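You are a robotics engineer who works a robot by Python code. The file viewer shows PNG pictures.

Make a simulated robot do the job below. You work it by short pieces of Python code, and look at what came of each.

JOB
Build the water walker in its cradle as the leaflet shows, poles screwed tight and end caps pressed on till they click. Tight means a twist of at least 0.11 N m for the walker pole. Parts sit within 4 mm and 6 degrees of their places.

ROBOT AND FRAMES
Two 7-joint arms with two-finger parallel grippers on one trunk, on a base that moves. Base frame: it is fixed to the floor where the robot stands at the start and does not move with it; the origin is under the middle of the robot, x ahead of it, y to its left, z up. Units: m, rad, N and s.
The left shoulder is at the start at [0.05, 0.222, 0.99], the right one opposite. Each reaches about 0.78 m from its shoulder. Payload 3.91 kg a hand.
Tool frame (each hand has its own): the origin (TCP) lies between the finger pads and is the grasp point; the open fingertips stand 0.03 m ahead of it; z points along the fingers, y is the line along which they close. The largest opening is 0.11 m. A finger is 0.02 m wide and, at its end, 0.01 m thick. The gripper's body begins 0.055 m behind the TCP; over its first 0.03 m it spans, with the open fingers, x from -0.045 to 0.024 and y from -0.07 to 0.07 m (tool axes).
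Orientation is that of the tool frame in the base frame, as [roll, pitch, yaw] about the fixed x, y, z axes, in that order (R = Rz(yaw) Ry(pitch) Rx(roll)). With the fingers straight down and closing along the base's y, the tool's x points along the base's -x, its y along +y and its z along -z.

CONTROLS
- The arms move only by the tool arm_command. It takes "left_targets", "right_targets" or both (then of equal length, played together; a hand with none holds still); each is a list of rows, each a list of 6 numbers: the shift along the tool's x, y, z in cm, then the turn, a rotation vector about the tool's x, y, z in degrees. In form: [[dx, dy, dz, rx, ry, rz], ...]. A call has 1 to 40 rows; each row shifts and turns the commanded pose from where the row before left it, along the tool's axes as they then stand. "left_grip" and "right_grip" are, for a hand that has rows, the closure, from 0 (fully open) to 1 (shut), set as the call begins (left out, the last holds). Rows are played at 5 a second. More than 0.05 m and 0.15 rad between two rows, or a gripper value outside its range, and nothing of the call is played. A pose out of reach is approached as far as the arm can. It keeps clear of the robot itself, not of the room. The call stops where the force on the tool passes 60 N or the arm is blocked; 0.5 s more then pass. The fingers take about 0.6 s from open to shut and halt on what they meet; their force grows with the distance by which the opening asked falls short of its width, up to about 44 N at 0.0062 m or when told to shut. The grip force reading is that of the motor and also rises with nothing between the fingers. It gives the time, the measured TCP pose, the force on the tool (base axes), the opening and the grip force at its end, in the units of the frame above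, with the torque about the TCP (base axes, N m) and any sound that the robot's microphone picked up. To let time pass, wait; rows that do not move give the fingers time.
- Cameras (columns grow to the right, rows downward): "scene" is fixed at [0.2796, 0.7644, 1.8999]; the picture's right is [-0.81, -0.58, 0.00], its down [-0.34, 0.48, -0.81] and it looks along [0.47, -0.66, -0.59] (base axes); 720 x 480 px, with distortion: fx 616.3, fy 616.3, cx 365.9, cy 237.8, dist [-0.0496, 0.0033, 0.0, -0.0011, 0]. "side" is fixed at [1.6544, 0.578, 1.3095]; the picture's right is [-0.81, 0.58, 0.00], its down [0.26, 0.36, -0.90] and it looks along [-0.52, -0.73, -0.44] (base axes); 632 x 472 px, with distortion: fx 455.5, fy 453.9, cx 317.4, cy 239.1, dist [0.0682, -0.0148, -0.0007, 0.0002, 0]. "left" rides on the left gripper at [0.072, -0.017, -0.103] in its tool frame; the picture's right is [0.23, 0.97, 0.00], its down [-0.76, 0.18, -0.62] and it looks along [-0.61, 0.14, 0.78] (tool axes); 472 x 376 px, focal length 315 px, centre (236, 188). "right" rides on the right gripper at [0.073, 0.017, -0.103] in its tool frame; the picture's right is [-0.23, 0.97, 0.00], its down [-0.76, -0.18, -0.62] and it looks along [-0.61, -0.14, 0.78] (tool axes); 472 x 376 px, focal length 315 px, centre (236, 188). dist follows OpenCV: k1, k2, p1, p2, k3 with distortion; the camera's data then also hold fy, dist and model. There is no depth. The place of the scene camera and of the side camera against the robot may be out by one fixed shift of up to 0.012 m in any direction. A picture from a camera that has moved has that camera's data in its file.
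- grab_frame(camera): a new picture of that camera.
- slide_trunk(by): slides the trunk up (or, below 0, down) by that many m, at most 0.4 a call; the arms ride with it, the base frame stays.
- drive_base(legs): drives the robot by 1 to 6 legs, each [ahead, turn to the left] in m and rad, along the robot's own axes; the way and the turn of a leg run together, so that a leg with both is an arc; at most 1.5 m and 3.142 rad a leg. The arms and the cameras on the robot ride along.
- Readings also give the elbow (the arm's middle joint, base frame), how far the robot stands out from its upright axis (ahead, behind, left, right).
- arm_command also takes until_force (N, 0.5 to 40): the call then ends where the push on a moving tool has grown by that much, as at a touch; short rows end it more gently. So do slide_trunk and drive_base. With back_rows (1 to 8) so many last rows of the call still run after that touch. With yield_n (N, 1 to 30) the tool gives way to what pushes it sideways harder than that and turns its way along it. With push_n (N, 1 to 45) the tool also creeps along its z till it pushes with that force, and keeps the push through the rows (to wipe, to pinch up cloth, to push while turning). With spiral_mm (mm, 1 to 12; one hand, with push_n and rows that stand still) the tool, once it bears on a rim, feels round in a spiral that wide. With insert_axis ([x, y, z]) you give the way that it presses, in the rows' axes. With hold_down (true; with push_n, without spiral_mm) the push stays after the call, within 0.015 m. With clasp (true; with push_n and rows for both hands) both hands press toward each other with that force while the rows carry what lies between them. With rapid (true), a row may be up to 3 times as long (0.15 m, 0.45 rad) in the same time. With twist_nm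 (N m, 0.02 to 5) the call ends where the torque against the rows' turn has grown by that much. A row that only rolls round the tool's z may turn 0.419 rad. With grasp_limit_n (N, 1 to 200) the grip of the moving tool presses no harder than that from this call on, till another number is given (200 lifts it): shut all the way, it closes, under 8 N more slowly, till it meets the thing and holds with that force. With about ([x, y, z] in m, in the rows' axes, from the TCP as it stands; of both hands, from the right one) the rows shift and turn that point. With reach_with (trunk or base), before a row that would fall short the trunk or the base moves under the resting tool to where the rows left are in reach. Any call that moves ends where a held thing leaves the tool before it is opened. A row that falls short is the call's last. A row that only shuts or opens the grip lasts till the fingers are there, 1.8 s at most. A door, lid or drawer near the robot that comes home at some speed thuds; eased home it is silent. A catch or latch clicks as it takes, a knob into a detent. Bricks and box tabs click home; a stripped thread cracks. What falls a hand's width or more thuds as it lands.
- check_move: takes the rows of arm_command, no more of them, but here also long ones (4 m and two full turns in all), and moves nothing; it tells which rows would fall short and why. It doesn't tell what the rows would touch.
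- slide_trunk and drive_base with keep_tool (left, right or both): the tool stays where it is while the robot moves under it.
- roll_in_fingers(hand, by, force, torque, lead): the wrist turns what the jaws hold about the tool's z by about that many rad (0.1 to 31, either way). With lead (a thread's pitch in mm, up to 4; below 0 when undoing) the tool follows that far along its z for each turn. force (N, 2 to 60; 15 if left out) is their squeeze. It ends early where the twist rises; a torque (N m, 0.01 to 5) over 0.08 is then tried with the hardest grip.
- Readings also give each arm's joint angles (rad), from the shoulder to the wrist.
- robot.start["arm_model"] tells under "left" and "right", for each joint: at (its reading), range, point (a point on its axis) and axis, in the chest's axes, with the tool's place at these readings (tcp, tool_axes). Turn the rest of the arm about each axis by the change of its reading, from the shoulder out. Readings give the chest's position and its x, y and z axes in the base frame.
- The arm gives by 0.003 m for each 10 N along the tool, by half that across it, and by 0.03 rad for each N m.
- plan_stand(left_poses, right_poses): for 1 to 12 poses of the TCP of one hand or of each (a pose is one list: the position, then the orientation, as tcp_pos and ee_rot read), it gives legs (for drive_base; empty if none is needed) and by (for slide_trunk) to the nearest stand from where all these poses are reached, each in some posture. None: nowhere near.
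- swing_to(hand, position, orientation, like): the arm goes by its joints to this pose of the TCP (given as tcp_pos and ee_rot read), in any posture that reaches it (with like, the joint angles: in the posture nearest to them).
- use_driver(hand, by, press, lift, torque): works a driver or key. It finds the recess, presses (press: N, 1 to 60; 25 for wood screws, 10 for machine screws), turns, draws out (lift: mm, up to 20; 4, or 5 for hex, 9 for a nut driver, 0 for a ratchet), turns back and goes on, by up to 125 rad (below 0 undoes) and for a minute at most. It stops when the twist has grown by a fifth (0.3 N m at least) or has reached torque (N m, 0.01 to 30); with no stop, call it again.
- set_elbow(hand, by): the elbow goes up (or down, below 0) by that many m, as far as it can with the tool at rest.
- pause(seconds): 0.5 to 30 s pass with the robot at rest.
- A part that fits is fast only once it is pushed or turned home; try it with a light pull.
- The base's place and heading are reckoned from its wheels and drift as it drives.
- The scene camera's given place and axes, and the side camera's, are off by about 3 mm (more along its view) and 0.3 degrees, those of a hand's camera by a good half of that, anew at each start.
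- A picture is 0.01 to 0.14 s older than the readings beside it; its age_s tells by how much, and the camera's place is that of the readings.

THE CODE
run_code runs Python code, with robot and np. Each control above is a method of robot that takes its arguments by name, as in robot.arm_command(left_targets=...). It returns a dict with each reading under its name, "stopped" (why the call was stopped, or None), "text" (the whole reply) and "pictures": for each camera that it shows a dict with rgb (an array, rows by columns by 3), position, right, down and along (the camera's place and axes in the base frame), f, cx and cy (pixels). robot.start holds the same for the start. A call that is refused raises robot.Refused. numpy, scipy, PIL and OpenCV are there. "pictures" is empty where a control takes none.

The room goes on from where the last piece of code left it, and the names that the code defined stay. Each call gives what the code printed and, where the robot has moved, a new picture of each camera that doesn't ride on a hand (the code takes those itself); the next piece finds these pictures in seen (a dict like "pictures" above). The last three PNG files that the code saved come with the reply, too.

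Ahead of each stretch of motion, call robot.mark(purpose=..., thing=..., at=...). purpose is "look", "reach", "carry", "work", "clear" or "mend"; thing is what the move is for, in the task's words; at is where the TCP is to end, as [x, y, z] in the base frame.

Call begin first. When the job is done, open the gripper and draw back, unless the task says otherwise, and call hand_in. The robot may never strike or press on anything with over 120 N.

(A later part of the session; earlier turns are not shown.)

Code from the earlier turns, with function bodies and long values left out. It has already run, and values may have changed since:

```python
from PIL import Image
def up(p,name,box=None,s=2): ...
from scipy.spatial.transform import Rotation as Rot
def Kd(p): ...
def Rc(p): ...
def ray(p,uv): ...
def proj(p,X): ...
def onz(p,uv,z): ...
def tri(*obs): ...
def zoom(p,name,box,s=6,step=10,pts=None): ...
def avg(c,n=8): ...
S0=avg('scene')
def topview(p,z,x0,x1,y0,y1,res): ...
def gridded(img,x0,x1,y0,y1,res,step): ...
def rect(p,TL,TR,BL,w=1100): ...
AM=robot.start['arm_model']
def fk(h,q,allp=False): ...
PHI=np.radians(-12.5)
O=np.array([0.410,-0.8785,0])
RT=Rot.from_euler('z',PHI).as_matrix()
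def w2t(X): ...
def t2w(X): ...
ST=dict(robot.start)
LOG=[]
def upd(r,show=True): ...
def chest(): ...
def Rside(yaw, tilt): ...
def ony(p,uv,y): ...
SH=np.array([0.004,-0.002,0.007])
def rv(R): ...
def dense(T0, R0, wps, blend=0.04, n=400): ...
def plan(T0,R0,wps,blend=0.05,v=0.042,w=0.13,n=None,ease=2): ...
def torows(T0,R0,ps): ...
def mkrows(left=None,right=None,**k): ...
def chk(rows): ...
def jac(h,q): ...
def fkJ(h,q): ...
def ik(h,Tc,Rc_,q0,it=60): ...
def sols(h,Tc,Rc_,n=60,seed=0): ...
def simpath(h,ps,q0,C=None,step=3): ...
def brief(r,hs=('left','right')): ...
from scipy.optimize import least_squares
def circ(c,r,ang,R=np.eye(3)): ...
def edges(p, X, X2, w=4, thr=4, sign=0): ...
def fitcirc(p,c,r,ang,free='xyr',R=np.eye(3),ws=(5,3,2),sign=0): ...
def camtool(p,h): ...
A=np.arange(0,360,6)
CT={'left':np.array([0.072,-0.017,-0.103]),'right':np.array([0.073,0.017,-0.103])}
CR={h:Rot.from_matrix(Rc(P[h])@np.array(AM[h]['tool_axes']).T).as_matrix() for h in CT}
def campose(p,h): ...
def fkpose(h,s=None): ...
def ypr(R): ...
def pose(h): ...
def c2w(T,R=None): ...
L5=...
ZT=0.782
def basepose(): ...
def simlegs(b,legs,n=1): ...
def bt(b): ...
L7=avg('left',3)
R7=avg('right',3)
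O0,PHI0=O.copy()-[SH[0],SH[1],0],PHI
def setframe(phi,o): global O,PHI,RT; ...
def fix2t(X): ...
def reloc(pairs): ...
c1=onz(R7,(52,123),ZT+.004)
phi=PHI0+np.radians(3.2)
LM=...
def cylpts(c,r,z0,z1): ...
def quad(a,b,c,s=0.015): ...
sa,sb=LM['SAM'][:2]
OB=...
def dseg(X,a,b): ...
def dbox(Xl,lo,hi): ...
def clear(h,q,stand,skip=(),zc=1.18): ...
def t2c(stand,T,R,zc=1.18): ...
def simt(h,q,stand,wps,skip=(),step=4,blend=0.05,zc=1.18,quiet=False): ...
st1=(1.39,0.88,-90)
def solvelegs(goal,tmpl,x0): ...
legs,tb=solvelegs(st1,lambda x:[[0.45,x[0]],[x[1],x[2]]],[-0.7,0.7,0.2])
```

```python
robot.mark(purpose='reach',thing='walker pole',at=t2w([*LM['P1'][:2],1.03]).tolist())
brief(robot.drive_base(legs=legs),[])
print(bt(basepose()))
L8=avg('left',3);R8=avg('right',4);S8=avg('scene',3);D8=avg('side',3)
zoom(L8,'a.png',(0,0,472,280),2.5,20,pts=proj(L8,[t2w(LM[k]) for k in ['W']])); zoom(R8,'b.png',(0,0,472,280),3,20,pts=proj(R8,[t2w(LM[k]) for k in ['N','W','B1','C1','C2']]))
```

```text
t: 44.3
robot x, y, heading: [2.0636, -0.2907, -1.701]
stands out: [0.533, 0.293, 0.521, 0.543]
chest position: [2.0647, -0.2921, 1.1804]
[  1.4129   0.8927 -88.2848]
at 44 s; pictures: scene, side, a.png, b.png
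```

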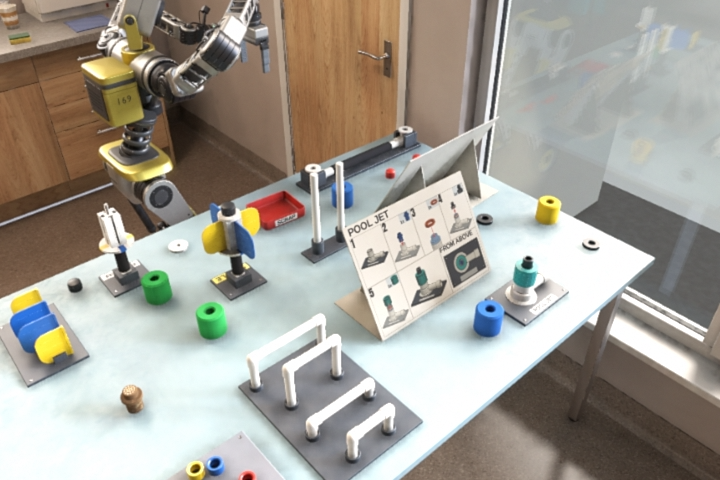

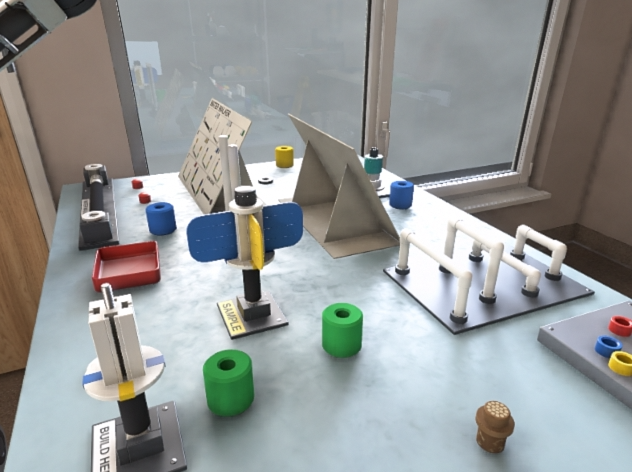

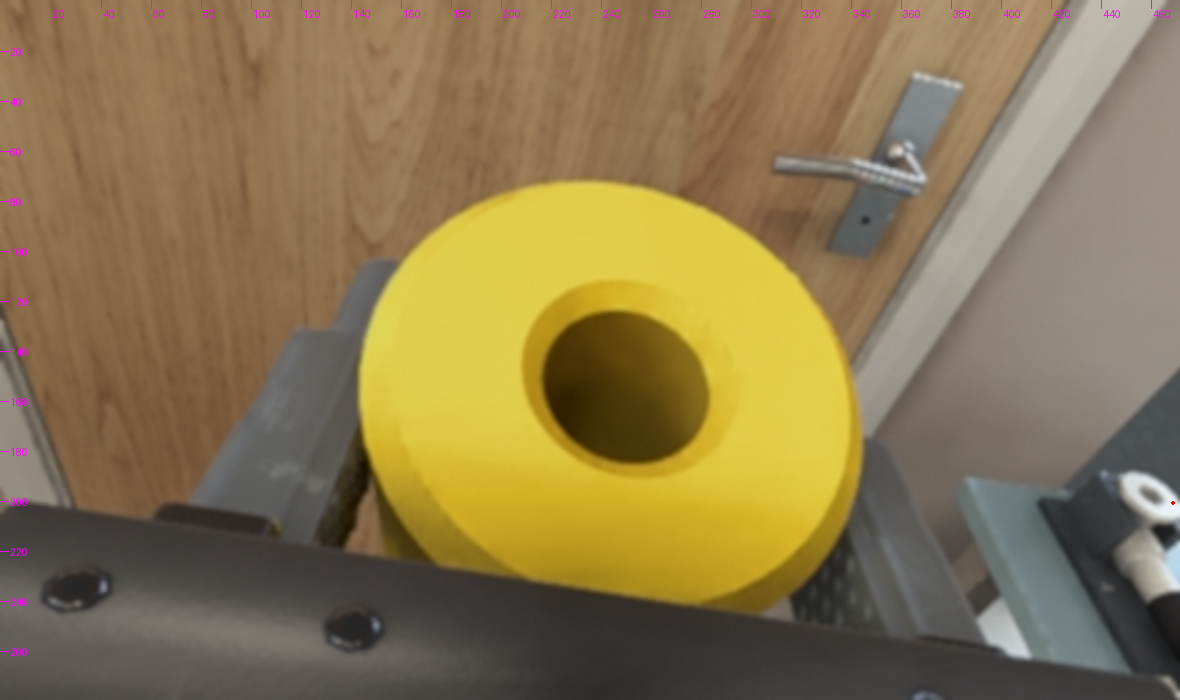

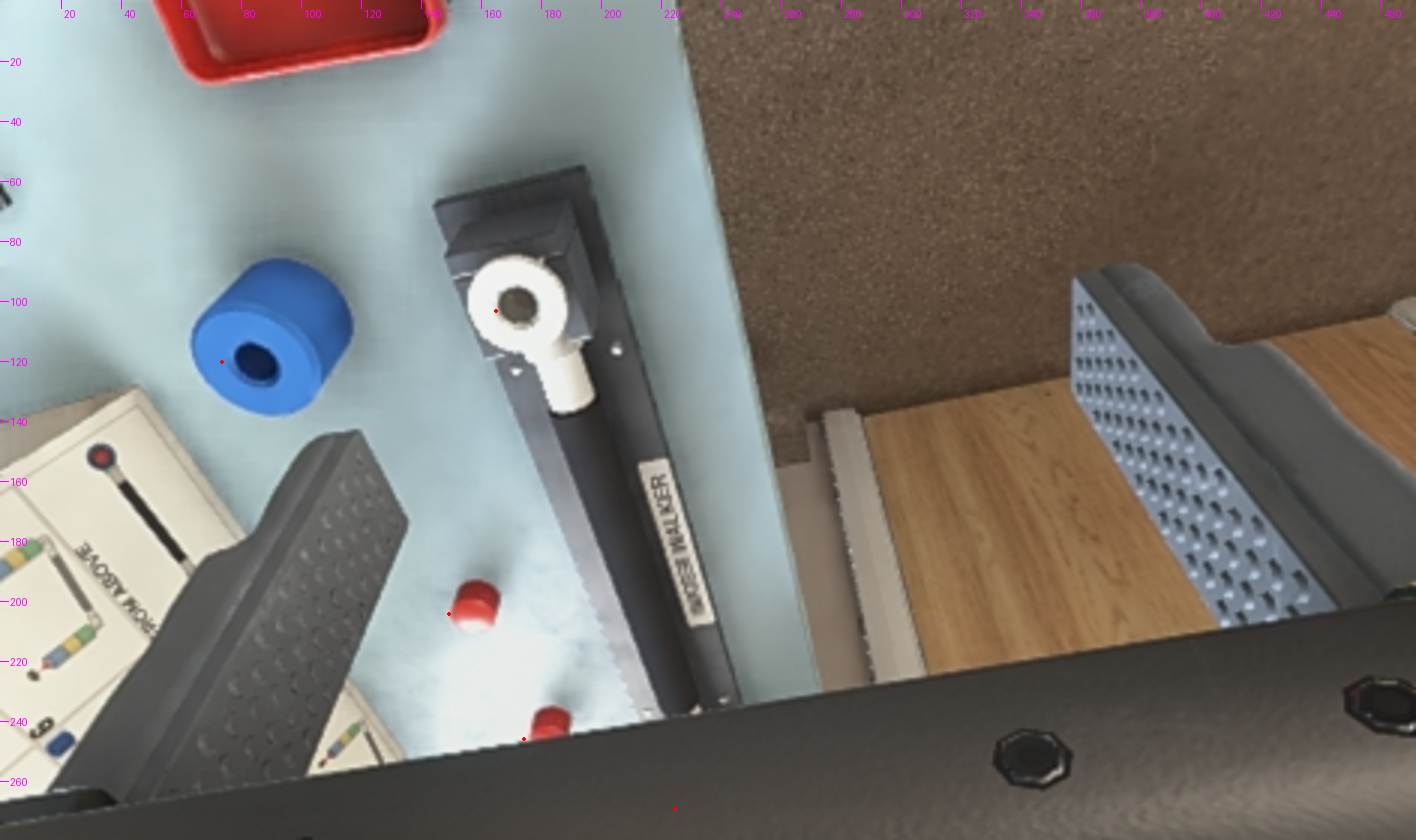

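```python
ZS=0.848
xN=fitcirc(R8,onz(R8,(172,101.5),ZS),0.027,np.arange(0,360,6)); print(xN, fitcirc(R8,xN[0][:3],0.0105,A,ws=(2,2)))
xB=onz(R8,(85,121),ZS); xW=onz(L8,(461,197.5),ZS)
reloc([(LM['N'],xN[0]),(LM['B1'],xB),(LM['W'],xW)])
def fixcam(p):
    # a fixed camera's picture, moved into the present wheel-reckoned frame
    q=dict(p); M=RT@Rot.from_euler('z',PHI0).as_matrix().T
    q['position']=t2w(fix2t(p['position']))
    for k in('right','down','along'): q[k]=M@p[k]
    return q
for n,a,b in [('handle end',(357.5,52),(310,65)),('handle root',(387.5,58),(360,60))]:
    X,e=tri((fixcam(S0),a),(L8,b)); print(n,w2t(X),e)
print('frame',w2t(onz(R8,(280,136.5),0)),'door',w2t(onz(R8,(320,132),0)),'wall',w2t(onz(R8,(262,146),0)))
def tR(R): return RT@R
q=np.array(ST['right_joint angles']); stn=bt(basepose())
q=simt('right',q,stn,[([*LM['P1'][:2],1.11],Rside(-20,90))],skip=('P1','P2'),step=2)
rows=mkrows(right=[(t2w([*LM['P1'][:2],1.11]),tR(Rside(-20,90)))]); chk(rows)
```

```text
(array([ 1.6003, -0.6226,  0.848 ,  0.0268]), 0.21, 56) (array([ 1.6004, -0.6224,  0.848 ,  0.0107]), 0.1, 60)
res [[0.0014, -0.004], [-0.0022, 0.0018], [0.0009, 0.0022]] phi -8.99 base [  1.4009   0.8944 -88.5957]
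handle end [ 1.3973 -0.065   1.0131] [0.0024, 0.0024]
handle root [ 1.278  -0.1247  1.0129] [0.0048, 0.0048]
frame [ 1.1909 -0.097   0.    ] door [ 1.3792 -0.1118  0.    ] wall [ 1.0985 -0.1313  0.    ]
   0 [-0.01  2.09  0.64  2.05 -0.81  1.79 -2.35] e 0.000 [ 0.07 -0.48  0.16] (0.302, 'sample/upper')
   2 [ 0.14  1.9   0.51  2.07 -0.93  1.94 -2.19] e 0.000 [ 0.05 -0.5   0.11] (0.251, 'sample/upper')
   4 [ 0.67  1.85 -0.05  2.05 -1.05  2.01 -2.13] e 0.000 [ 0.02 -0.51  0.07] (0.209, 'sample/upper')
   6 [ 0.98  1.96 -0.48  1.97 -1.13  1.96 -2.15] e 0.000 [-0.03 -0.5   0.07] (0.202, 'sample/upper')
   8 [ 1.03  2.07 -0.68  1.86 -1.2   1.87 -2.15] e 0.000 [-0.05 -0.49  0.08] (0.209, 'sample/upper')
   10 [ 1.02  2.11 -0.8   1.7  -1.26  1.81 -2.12] e 0.000 [-0.06 -0.49  0.08] (0.183, 'sample/fing')
   12 [ 1.    2.09 -0.89  1.49 -1.31  1.76 -2.07] e 0.000 [-0.06 -0.49  0.08] (0.145, 'sample/fing')
   14 [ 0.95  2.03 -0.92  1.22 -1.35  1.73 -2.03] e 0.000 [-0.04 -0.5   0.08] (0.119, 'sample/fing')
   16 [ 0.91  1.97 -0.9   1.05 -1.38  1.73 -2.02] e 0.000 [-0.02 -0.5   0.07] (0.112, 'sample/fing')
17 end [ 0.91  1.97 -0.9   1.05 -1.38  1.73 -2.02] elbow [-0.02 -0.5   0.07] maxerr 0.000 margin 0.00 jump 0.35 (0.112, 'sample/fing', 16)
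17 rows: every row is in reach
at 44 s; pictures: scene, side
```

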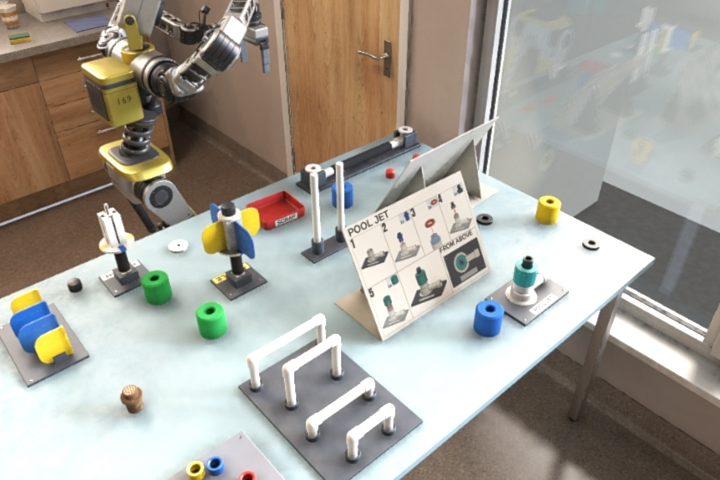

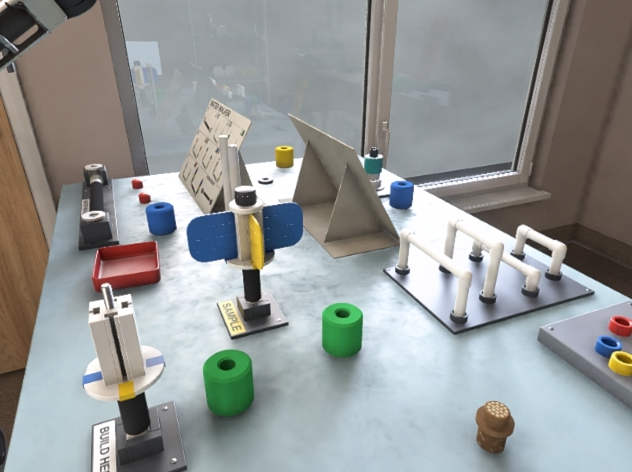

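```python
OB['door']=np.vstack([quad([1.15,-0.095,0.7],[1.25,-0.095,0.7],[1.15,-0.095,1.5],0.03),quad([1.26,-0.055,1.0],[1.41,-0.055,1.0],[1.26,-0.055,1.03])])
robot.mark(purpose='reach',thing='walker pole',at=t2w([*LM['P1'][:2],1.03]).tolist())
brief(robot.arm_command(**rows,right_grip=0.5),['right'])
R9=avg('right',6); zoom(R9,'a.png',(0,0,472,280),3,20,pts=proj(R9,[t2w(LM[k]) for k in ['P1','P2']]+[t2w([*LM['P1'][:2],0.83])]))
print(pose('right')[0],campose(R9,'right')[0])
```

```text
t: 48.2
right_tcp_pos: [1.3273, -0.3523, 1.1099]
right_ee_rot: [3.14, -0.002, -0.506]
right_contact_force: [0.2, 0.0, -0.1]
right_moment: [-0.01, 0.0, 0.02]
right_grip_width: 0.0555
right_grasp_force: 0.0
right_joint angles: [0.702, 2.033, -0.904, 1.049, -1.194, 1.621, -2.047]
right_elbow: [1.572, -0.2101, 1.2787]
right joints allow a turn about the tool's z of: [5.934, -0.873]
robot x, y, heading: [2.0636, -0.291, -1.701]
stands out: [0.532, 0.293, 0.521, 0.772]
chest position: [2.0648, -0.292, 1.1803]
[ 1.327  -0.3544  1.1107] [ 1.3271 -0.3525  1.1111]
at 48 s; pictures: scene, side, a.png
```

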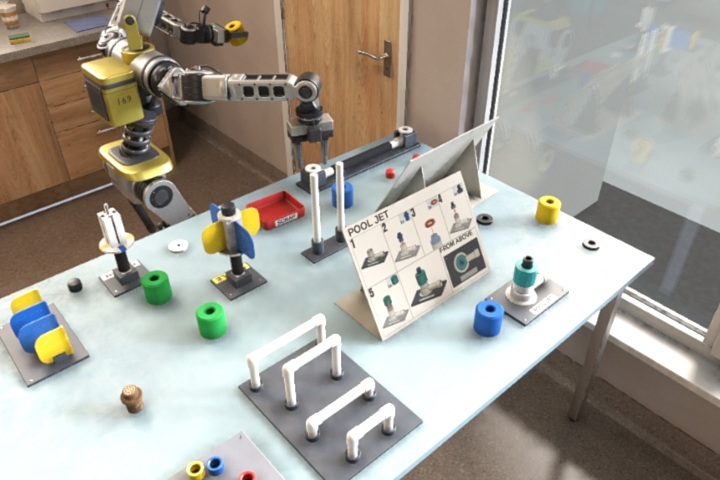

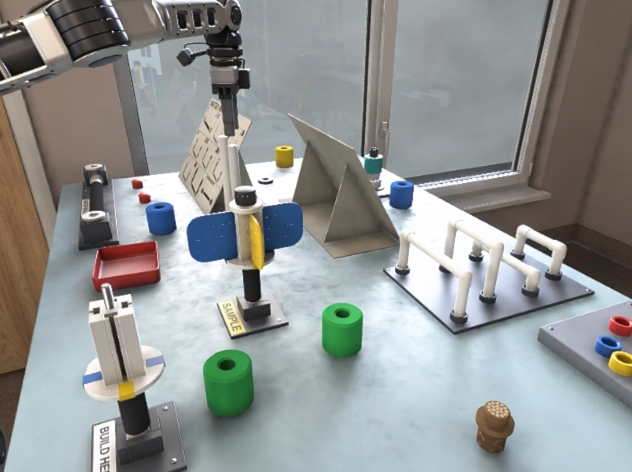

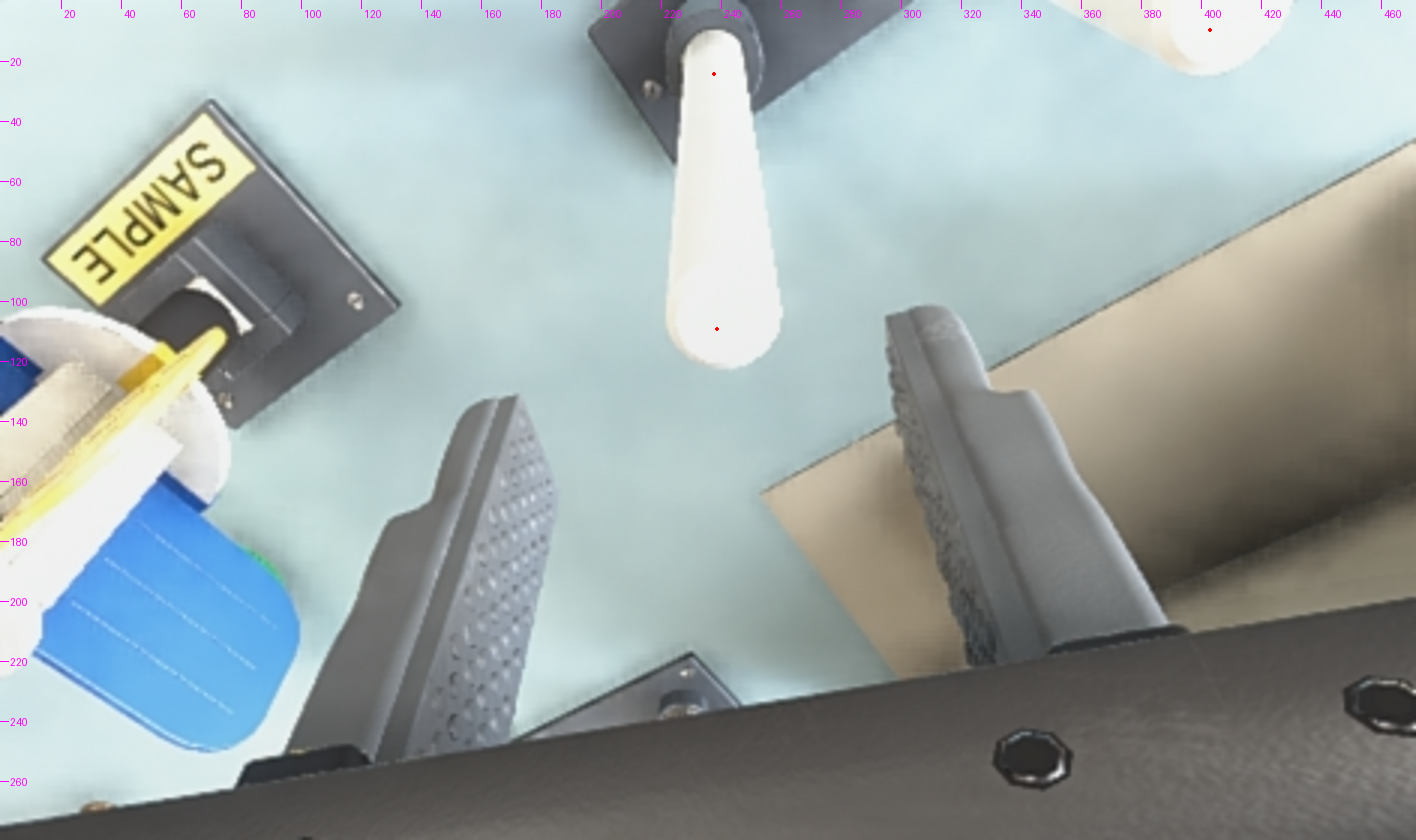

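```python
def toolcam(p,h,d=None):
    q=dict(p); q['position']=CT[h]+(DC[h] if d is None else d)
    q['right'],q['down'],q['along']=CR[h]; return q
DC={'left':np.zeros(3),'right':np.zeros(3)}
for p,w in[(R8,0.11),(R9,0.0555)]:
    tp=[[x,y*w/2,0.03] for x in(.01,-.01) for y in(1,-1)]; print(proj(toolcam(p,'right'),tp))
def mosaic(items,name,s=10,hw=(20,30)):
    ims=[]
    for p,(u,v),pts in items:
        zoom(p,'/tmp/z.png',(int(u-hw[0]),int(v-hw[1]),int(u+hw[0]),int(v+hw[1])),s,5,pts); ims.append(np.array(Image.open('/tmp/z.png')))
    Image.fromarray(np.hstack(ims)).save(name)
it=[]
for p,w in[(R8,0.11),(R9,0.0555)]:
    for y in(-1,1):
        uv=proj(toolcam(p,'right'),[[x,y*w/2,0.03] for x in(.01,-.01)]); it.append((p,uv.mean(0),uv))
mosaic(it,'a.png',10,(18,30))
D9=avg('side',6);S9=avg('scene',6)
zoom(D9,'b.png',(200,85,260,200),9,5); zoom(S9,'c.png',(280,130,360,265),8,5)
```

```text
[[354.3497  92.1378]
 [121.0628 142.3012]
 [354.327  132.1374]
 [138.2402 174.7964]]
[[291.7178 105.6055]
 [174.2714 130.8598]
 [296.6689 143.5201]
 [187.8463 165.0034]]
at 48 s; pictures: a.png, b.png, c.png
```

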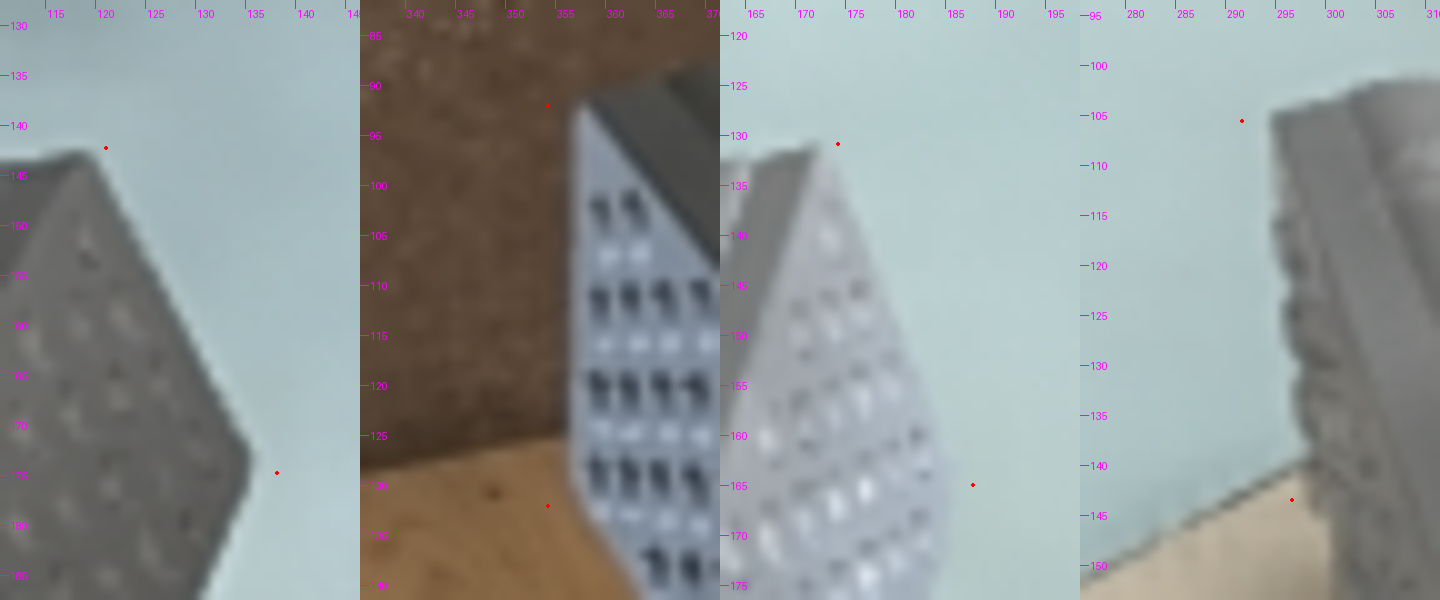

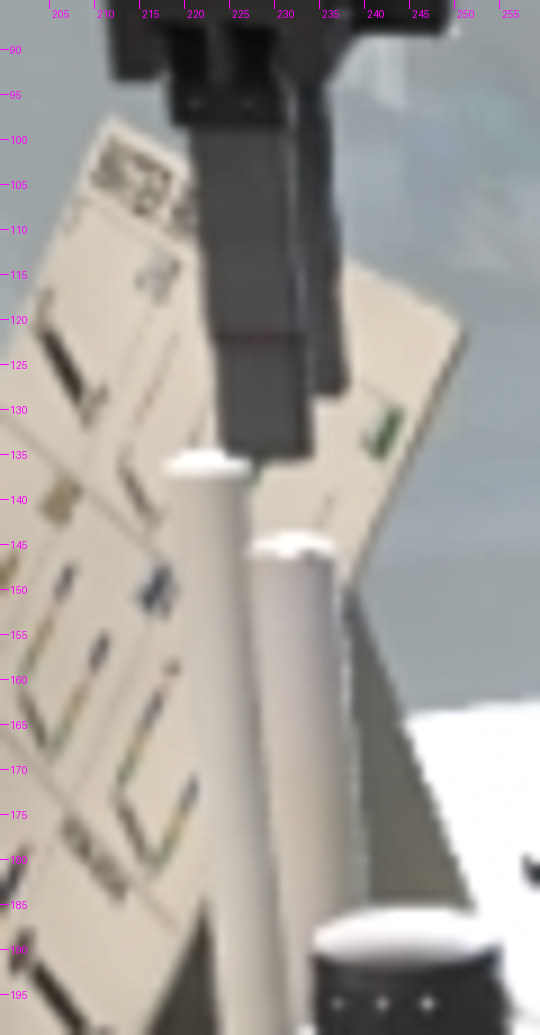

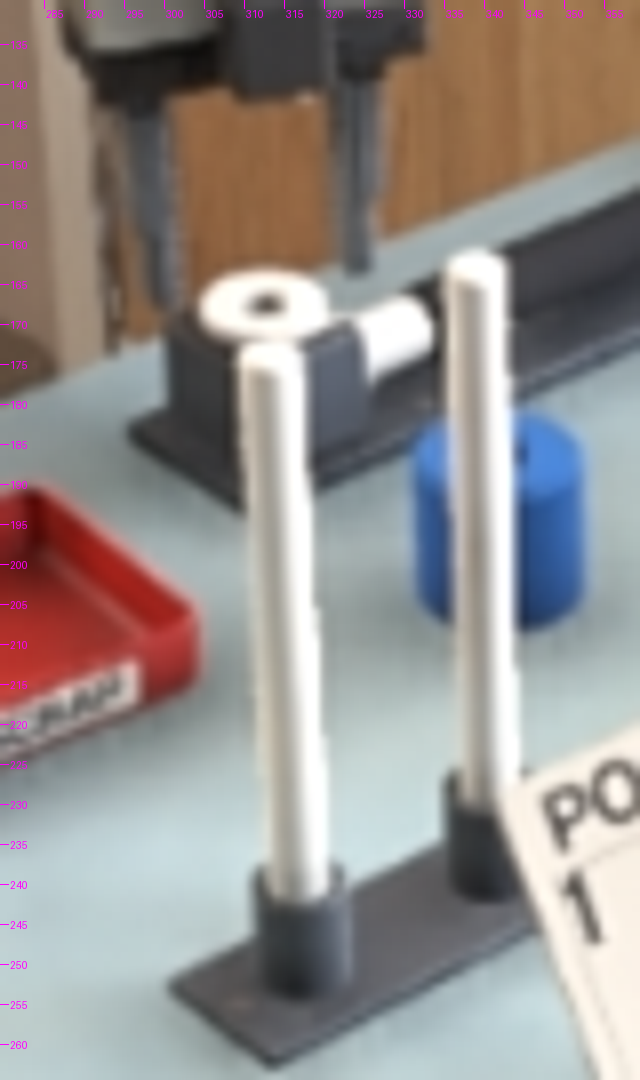

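```python
def silpts(p,a,b,r,ts):
    ax=(b-a)/np.linalg.norm(b-a); d=np.array(p['position'])-a; d=d-ax*(d@ax); D=np.linalg.norm(d); d/=D; e=np.cross(ax,d)
    cs=r/D; sn=np.sqrt(1-cs*cs)
    return np.array([a+t*(b-a)+r*(cs*d+s*sn*e) for s in(1,-1) for t in ts])
def endarc(p,a,b,r,ang):
    # arc of the rim at a; angle 0 is away from the camera
    ax=(b-a)/np.linalg.norm(b-a); d=np.array(p['position'])-a; d=d-ax*(d@ax); d/=np.linalg.norm(d); e=np.cross(ax,d)
    return circ(a,r,ang,np.stack([-d,e,ax],1))
def fitpole(p,top,bot,r,ts,free,arc=True,ws=(6,3,2),thr=3):
    x=np.r_[top,bot,r].astype(float); ts=np.array(ts); ang=np.arange(-70,71,10.)
    def M(y,e=0):
        X=silpts(p,y[:3],y[3:6],y[6],ts+e*0.005)
        return np.vstack([X,endarc(p,y[:3],y[3:6],y[6],ang+e)]) if arc else X
    for w in ws:
        E,nn,ok=edges(p,M(x),M(x,1),w,thr=thr)
        def f(v):
            y=x.copy(); y[free]=v; return ((proj(p,M(y))-E)*nn).sum(1)[ok]
        s=least_squares(f,x[free],loss='soft_l1',f_scale=0.3,x_scale=1e-3); x[free]=s.x
    return x,round(float(np.median(np.abs(s.fun))),2),int(ok.sum()),proj(p,M(x))
for z in(1.045,1.05,1.055):
    top=onz(R9,(241,105),z)
    x,e,n,uv=fitpole(R9,top,[top[0],top[1],0.83],0.0107,np.linspace(0.02,0.95,25),[0,1,3,4,6]); print(x,e,n)
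T,R=campose(R9,'right'); print(T,R.T@(x[:3]-T))
for z in(0.825,0.83): print(fitcirc(R9,onz(R9,(238,19),z),0.0165,np.r_[np.arange(-150,90,8)],ws=(3,2)))
print('holder top',fix2t(onz(S0,(317,240),0.835)),fix2t(onz(S0,(317,240),0.84)))
zoom(R9,'a.png',(195,0,285,130),8,10,pts=uv)
```

```text
[ 1.326  -0.355   1.045   1.328  -0.3552  0.83    0.011 ] 0.19 65
[ 1.3276 -0.3564  1.05    1.3299 -0.3567  0.83    0.0106] 0.19 65
[ 1.3293 -0.3578  1.055   1.3318 -0.3582  0.83    0.0103] 0.2 65
[ 1.3271 -0.3525  1.1111] [0.0044 0.0036 0.0561]
(array([ 1.3285, -0.3588,  0.825 ,  0.0163]), 0.56, 24)
(array([ 1.3285, -0.356 ,  0.83  ,  0.0183]), 0.34, 28)
holder top [0.6861 0.7176 0.828 ] [0.6806 0.7217 0.833 ]
at 48 s; pictures: a.png
```

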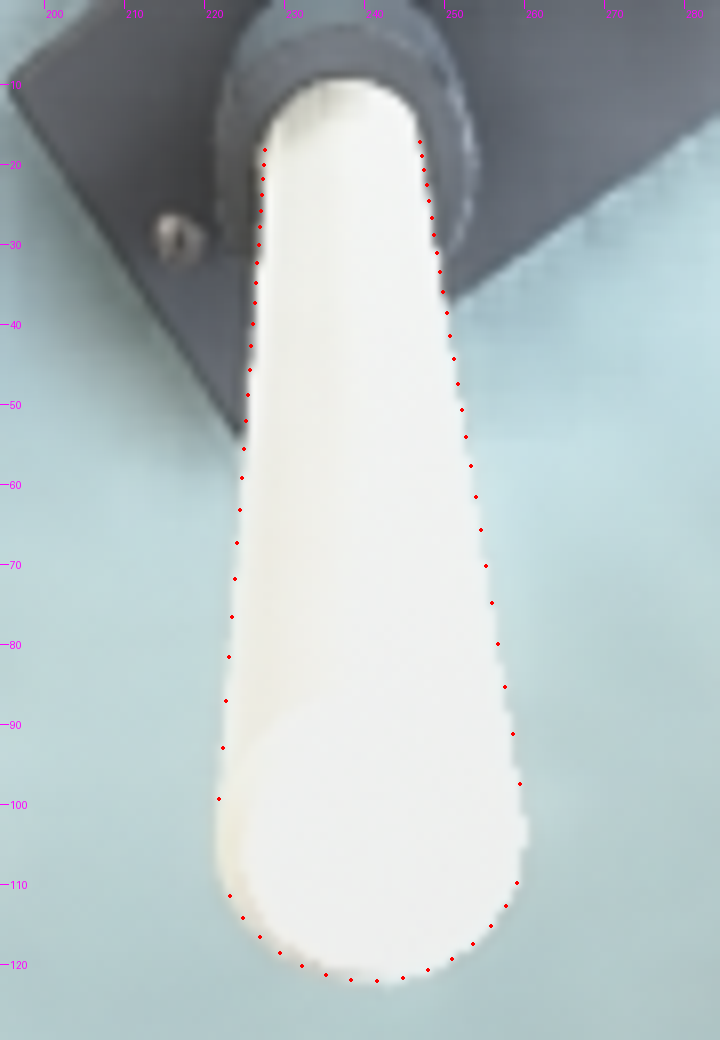

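```python
def pose(h):
    p=robot.grab_frame(camera=h)['pictures'][h]; T,R=campose(p,h); return T-R@DC[h],R
Rp=tR(Rside(-20,90)); Tg=np.array([1.328,-0.3566,1.025])
robot.mark(purpose='reach',thing='walker pole',at=Tg.tolist())
rows=mkrows(right=[(Tg+[0,0,0.06],Rp),(Tg,Rp)],v=0.03)
brief(robot.arm_command(**rows),['right'])
R10=avg('right',6); T,R=pose('right'); print(T,R[:,2])
x,e,n,uv=fitpole(R10,[1.3276,-0.3564,1.05],[1.3285,-0.357,0.83],0.01065,np.linspace(0.02,0.8,25),[0,1,2,3,4]); print(x,e,n,R.T@(x[:3]-T))
zoom(R10,'a.png',(130,0,350,280),4,10,pts=uv)
```

```text
t: 49.6
right_tcp_pos: [1.3267, -0.3574, 1.0245]
right_ee_rot: [3.14, -0.002, -0.504]
right_contact_force: [-0.1, 0.2, 1.1]
right_moment: [0.02, -0.03, 0.0]
right_grip_width: 0.0555
right_grasp_force: 0.0
right_joint angles: [0.794, 1.99, -1.187, 1.15, -1.155, 1.388, -2.019]
right_elbow: [1.5687, -0.2061, 1.2596]
right joints allow a turn about the tool's z of: [5.934, -1.047]
robot x, y, heading: [2.0636, -0.291, -1.701]
stands out: [0.532, 0.293, 0.521, 0.77]
chest position: [2.0646, -0.2921, 1.1803]
[ 1.3275 -0.3559  1.0242] [ 0.0014 -0.0027 -1.    ]
[ 1.326  -0.3551  1.0477  1.3289 -0.357   0.83    0.0106] 0.2 65 [-0.0017  0.0001 -0.0236]
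at 50 s; pictures: scene, side, a.png
```

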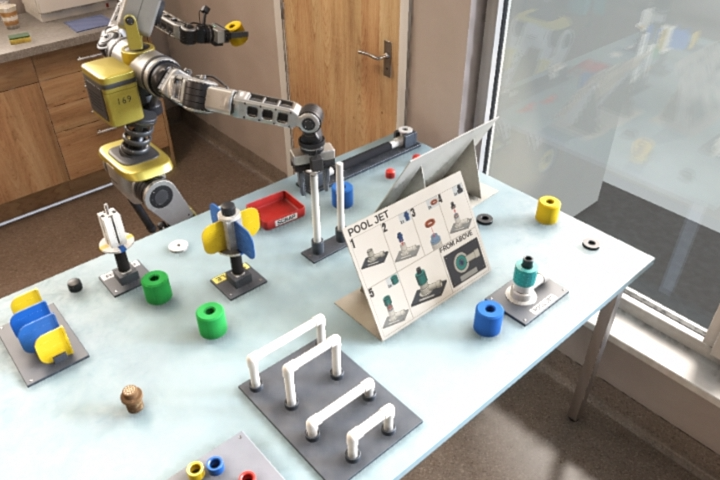

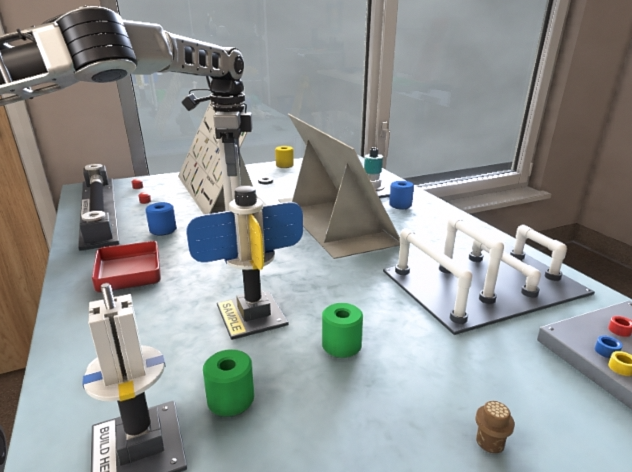

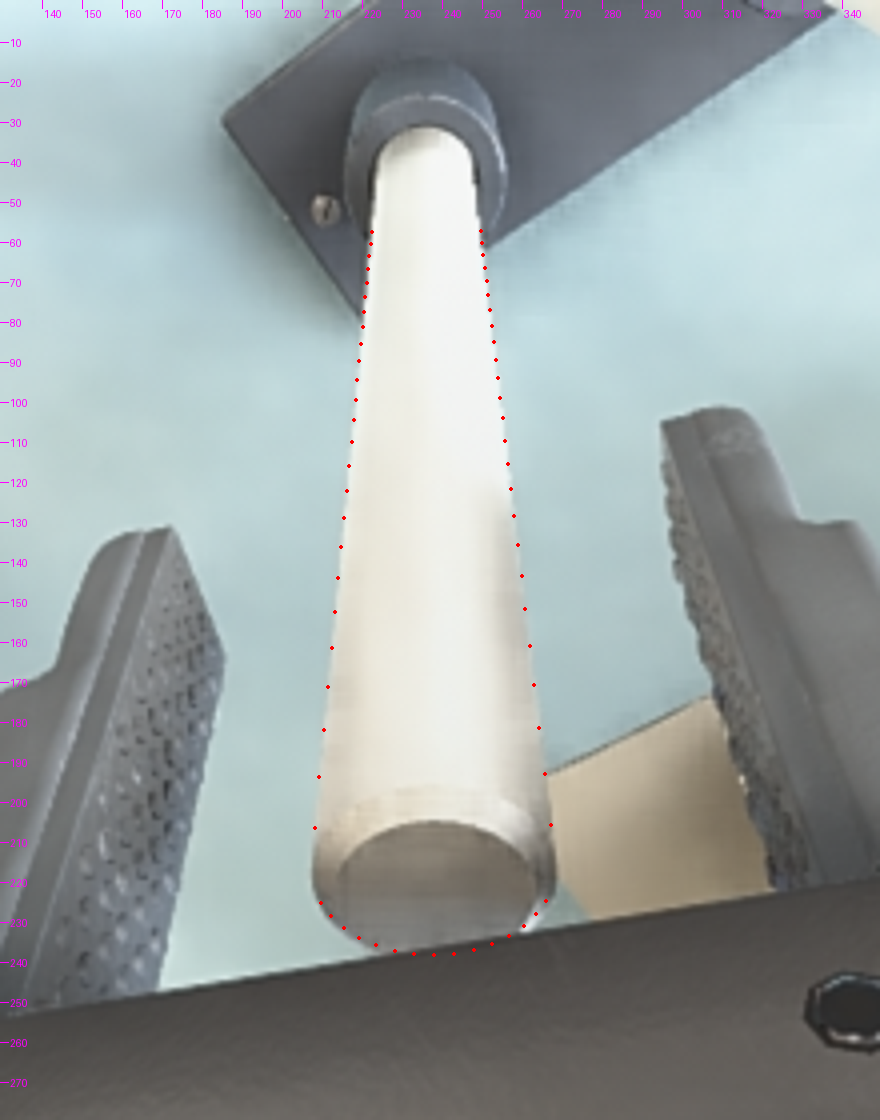

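```python
r=brief(robot.arm_command(right_targets=[[0]*6],right_grip=1,grasp_limit_n=35),['right'])
R11=avg('right',4)
T,R=pose('right'); Nn=xN[0][:3].copy(); Rn=tR(Rside(-10,90))
Tg=np.array([Nn[0],Nn[1],1.107])
rows=mkrows(right=[(T+[0,0,0.06],R),(T+[0,0,0.115],R),(Tg+[0,0,0.025],Rn),(Tg,Rn)],blend=0.05)
robot.mark(purpose='carry',thing='walker pole',at=[Nn[0],Nn[1],1.07])
if 0.015<ST['right_grip_width']<0.025 and chk(rows):
    brief(robot.arm_command(**rows),['right'])
    R12=avg('right',6);D12=avg('side',6);S12=avg('scene',6)
    zoom(R12,'a.png',(0,0,472,280),3,20,pts=proj(R12,[Nn])); zoom(D12,'b.png',(50,110,130,250),7,5); zoom(S12,'c.png',(285,90,345,200),8,5)
```

```text
t: 50.8
right_tcp_pos: [1.3268, -0.3576, 1.0245]
right_ee_rot: [3.139, -0.002, -0.504]
right_contact_force: [0.6, -0.7, 0.2]
right_mean force: [-0.1, -0.03, 0.09]
right_moment: [0.02, 0.02, -0.04]
right_grip_width: 0.0201
right_grasp_force: 35.1
right_joint angles: [0.794, 1.99, -1.189, 1.15, -1.155, 1.388, -2.019]
right_elbow: [1.5687, -0.2061, 1.2596]
right joints allow a turn about the tool's z of: [5.934, -1.047]
robot x, y, heading: [2.0636, -0.291, -1.701]
stands out: [0.532, 0.293, 0.521, 0.77]
chest position: [2.0647, -0.2921, 1.1803]
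15 rows: every row is in reach
t: 54.3
right_tcp_pos: [1.5998, -0.621, 1.1047]
right_ee_rot: [-3.137, 0.0, -0.333]
right_contact_force: [0.1, -0.9, -1.0]
right_moment: [-0.04, 0.0, 0.01]
right_grip_width: 0.0201
right_grasp_force: 34.5
right_joint angles: [-0.248, 2.131, 0.206, 1.738, -1.044, 1.415, -1.115]
right_elbow: [1.5823, -0.3385, 1.3324]
right joints allow a turn about the tool's z of: [4.363, -1.92]
robot x, y, heading: [2.0636, -0.291, -1.701]
stands out: [0.532, 0.293, 0.521, 0.541]
chest position: [2.0641, -0.2907, 1.1795]
at 54 s; pictures: scene, side, a.png, b.png, c.png
```

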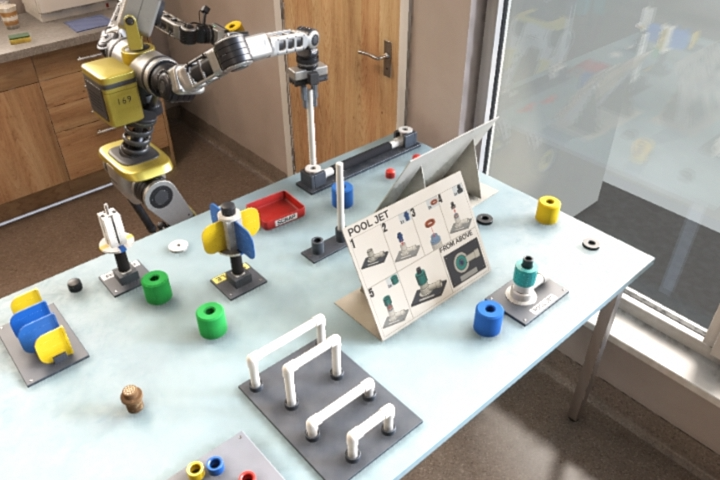

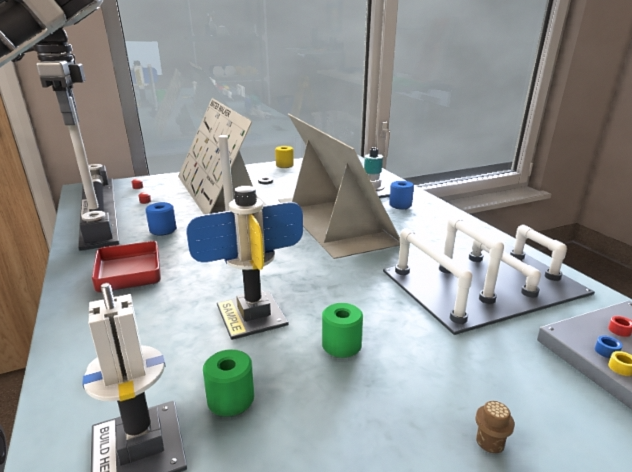

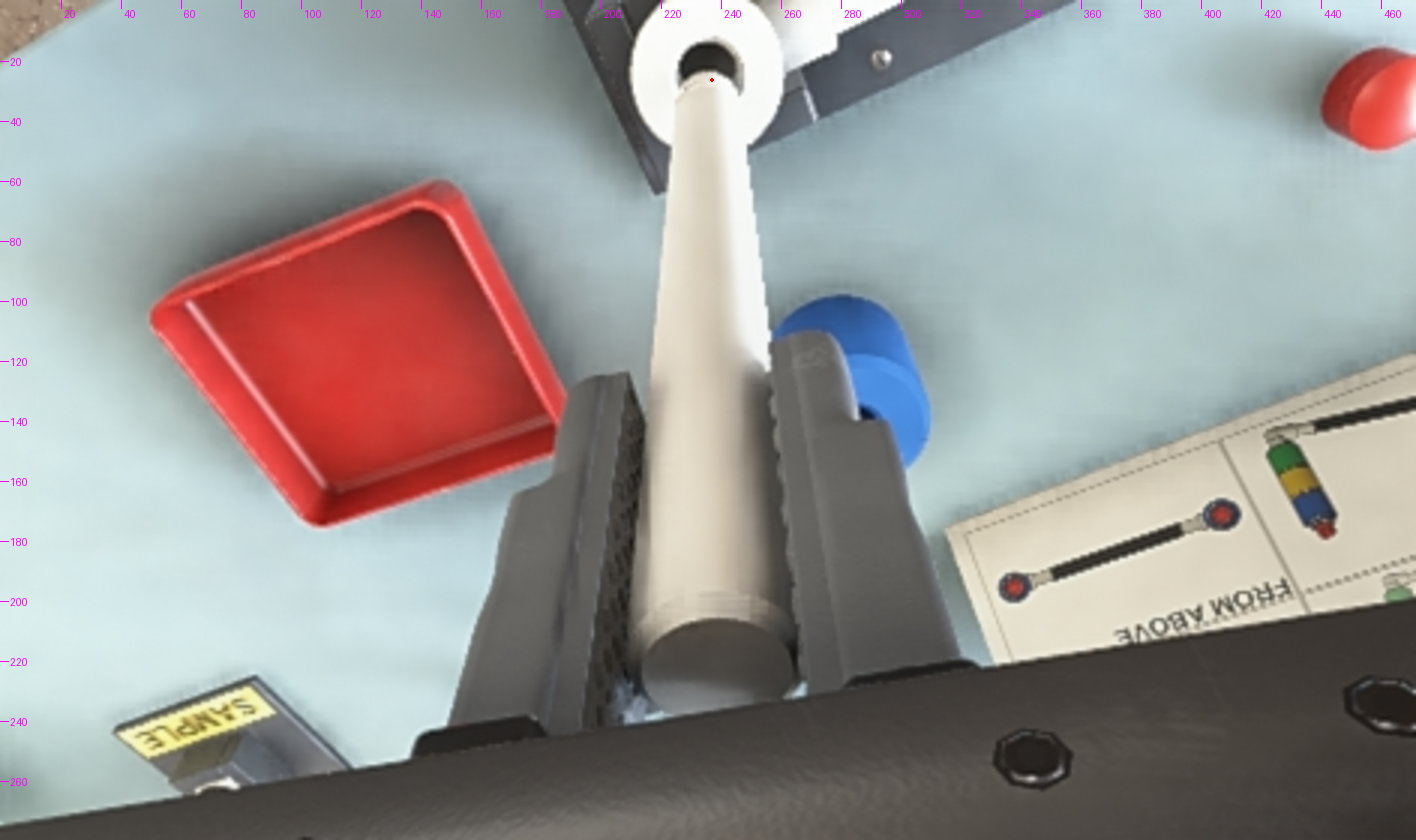

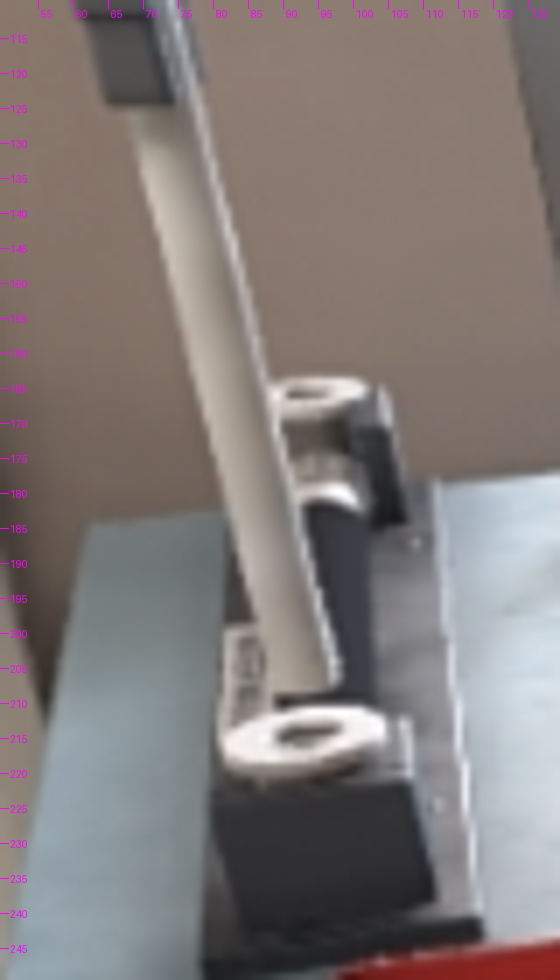

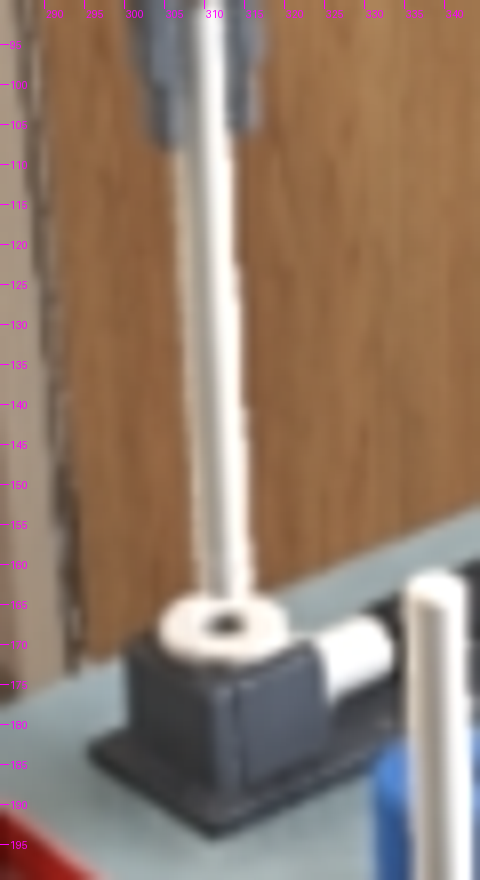

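```python
def lineoff(p,cen,top,bot,ts):
    # sideways miss of the pole's line at the height of cen, as this camera sees it
    d=np.array(p['position'])-cen; d[2]=0; d/=np.linalg.norm(d); e=np.array([-d[1],d[0],0]); x=np.array([0,0,0.01065]); ts=np.array(ts)
    def M(y,k=0): return silpts(p,top+e*y[0],bot+e*y[1],y[2],ts+k*0.005)
    for w in(3,2,1.5):
        E,nn,ok=edges(p,M(x),M(x,1),w,thr=3)
        s=least_squares(lambda y:((proj(p,M(y))-E)*nn).sum(1)[ok],x,loss='soft_l1',f_scale=0.3,x_scale=1e-3); x=s.x
    a=top+e*x[0];b=bot+e*x[1]; c=a+(b-a)*(cen[2]-a[2])/(b[2]-a[2])
    return e,round(float((c-cen)@e),4),round(float((a-cen)@e),4),x[2].round(4)
T,R=pose('right'); print(T,R[:,2])
n1=fitcirc(R12,onz(R12,(235,24),ZS),0.0268,A,ws=(3,2)); n2=fitcirc(R12,n1[0][:3],0.0107,np.arange(-110,70,8),ws=(2,1.5)); print(n1,n2)
Xs,e=tri((R8,proj(R8,xN[0][:3])[0]),(R12,proj(R12,n1[0][:3])[0])); print('tri',Xs,e)
cen=n1[0][:3]
print('hand',lineoff(R12,cen,T+[0,0,-0.03],T+[0,0,-0.235],np.linspace(0.05,0.7,25)))
for p,uv in[(D12,(93,215)),(S12,(312.5,167.5))]:
    c=onz(p,uv,0.855); c=fitcirc(p,c,0.027,A,ws=(1.5,1.2))[0][:3]
    e,m,mt,r_=lineoff(p,c,c+[0,0,0.21],c+[0,0,0.025],np.linspace(0,0.85,30)); print(Rot.from_euler('z',PHI-PHI0).apply(e),m,mt,r_)
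zoom(R12,'a.png',(200,0,275,70),14,5,pts=np.vstack([proj(R12,circ(cen,0.0268,A)),proj(R12,circ(cen+[0,0,0.019],0.0106,A[::2]))]))
```

```text
[ 1.5988 -0.6217  1.1048] [-0.0017  0.0043 -1.    ]
(array([ 1.6019, -0.6217,  0.848 ,  0.0265]), 0.03, 39) (array([ 1.6023, -0.6221,  0.848 ,  0.0104]), 0.13, 23)
tri [ 1.6019 -0.6218  0.8509] [0.0006, 0.0006]
hand (array([0.5546, 0.8321, 0.    ]), -0.0001, -0.002, np.float64(0.0105))
[-0.997   0.0778  0.    ] 0.0048 0.0046 0.0113
[-0.7103 -0.7039  0.    ] 0.0004 0.0011 0.012
at 54 s; pictures: a.png
```

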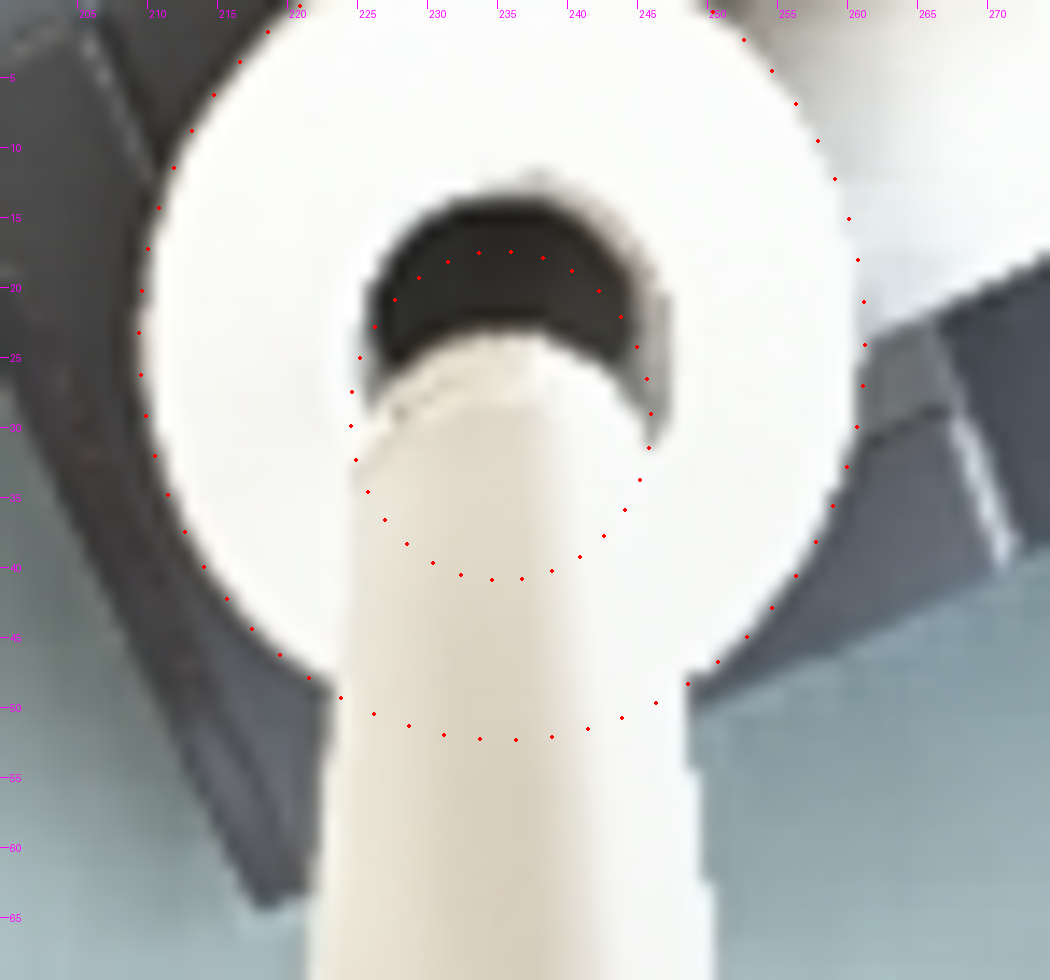

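```python
Tn=np.array([1.6030,-0.6223,0])
robot.mark(purpose='carry',thing='walker pole',at=[Tn[0],Tn[1],1.075])
rows=mkrows(right=[(Tn+[0,0,1.094],Rn),(Tn+[0,0,1.062],Rn)],v=0.003,blend=0.003,ease=0)
brief(robot.arm_command(**rows,until_force=5),['right'])
R13=avg('right',6);D13=avg('side',6); print(pose('right')[0],pose('right')[1][:,2])
zoom(R13,'a.png',(190,0,285,80),10,5); zoom(D13,'b.png',(50,110,130,250),7,5)
```

```text
t: 57.5
right_tcp_pos: [1.6033, -0.6231, 1.0687]
right_ee_rot: [-3.139, 0.0, -0.333]
right_contact_force: [0.6, 0.2, -2.3]
right_moment: [-0.07, 0.02, 0.04]
right_grip_width: 0.02
right_grasp_force: 34.5
right_joint angles: [-0.305, 2.108, 0.185, 1.785, -1.093, 1.325, -1.082]
right_elbow: [1.5793, -0.3448, 1.3201]
right joints allow a turn about the tool's z of: [4.363, -1.92]
robot x, y, heading: [2.0636, -0.291, -1.701]
stands out: [0.532, 0.293, 0.521, 0.545]
chest position: [2.064, -0.2907, 1.1794]
stopped in row 14 (right hand): the force on the tool changed by as much as was asked; the commanded pose now lies on the row's line, as far along as the tool got
[ 1.6026 -0.623   1.07  ] [-0.001  0.002 -1.   ]
at 58 s; pictures: scene, side, a.png, b.png
```

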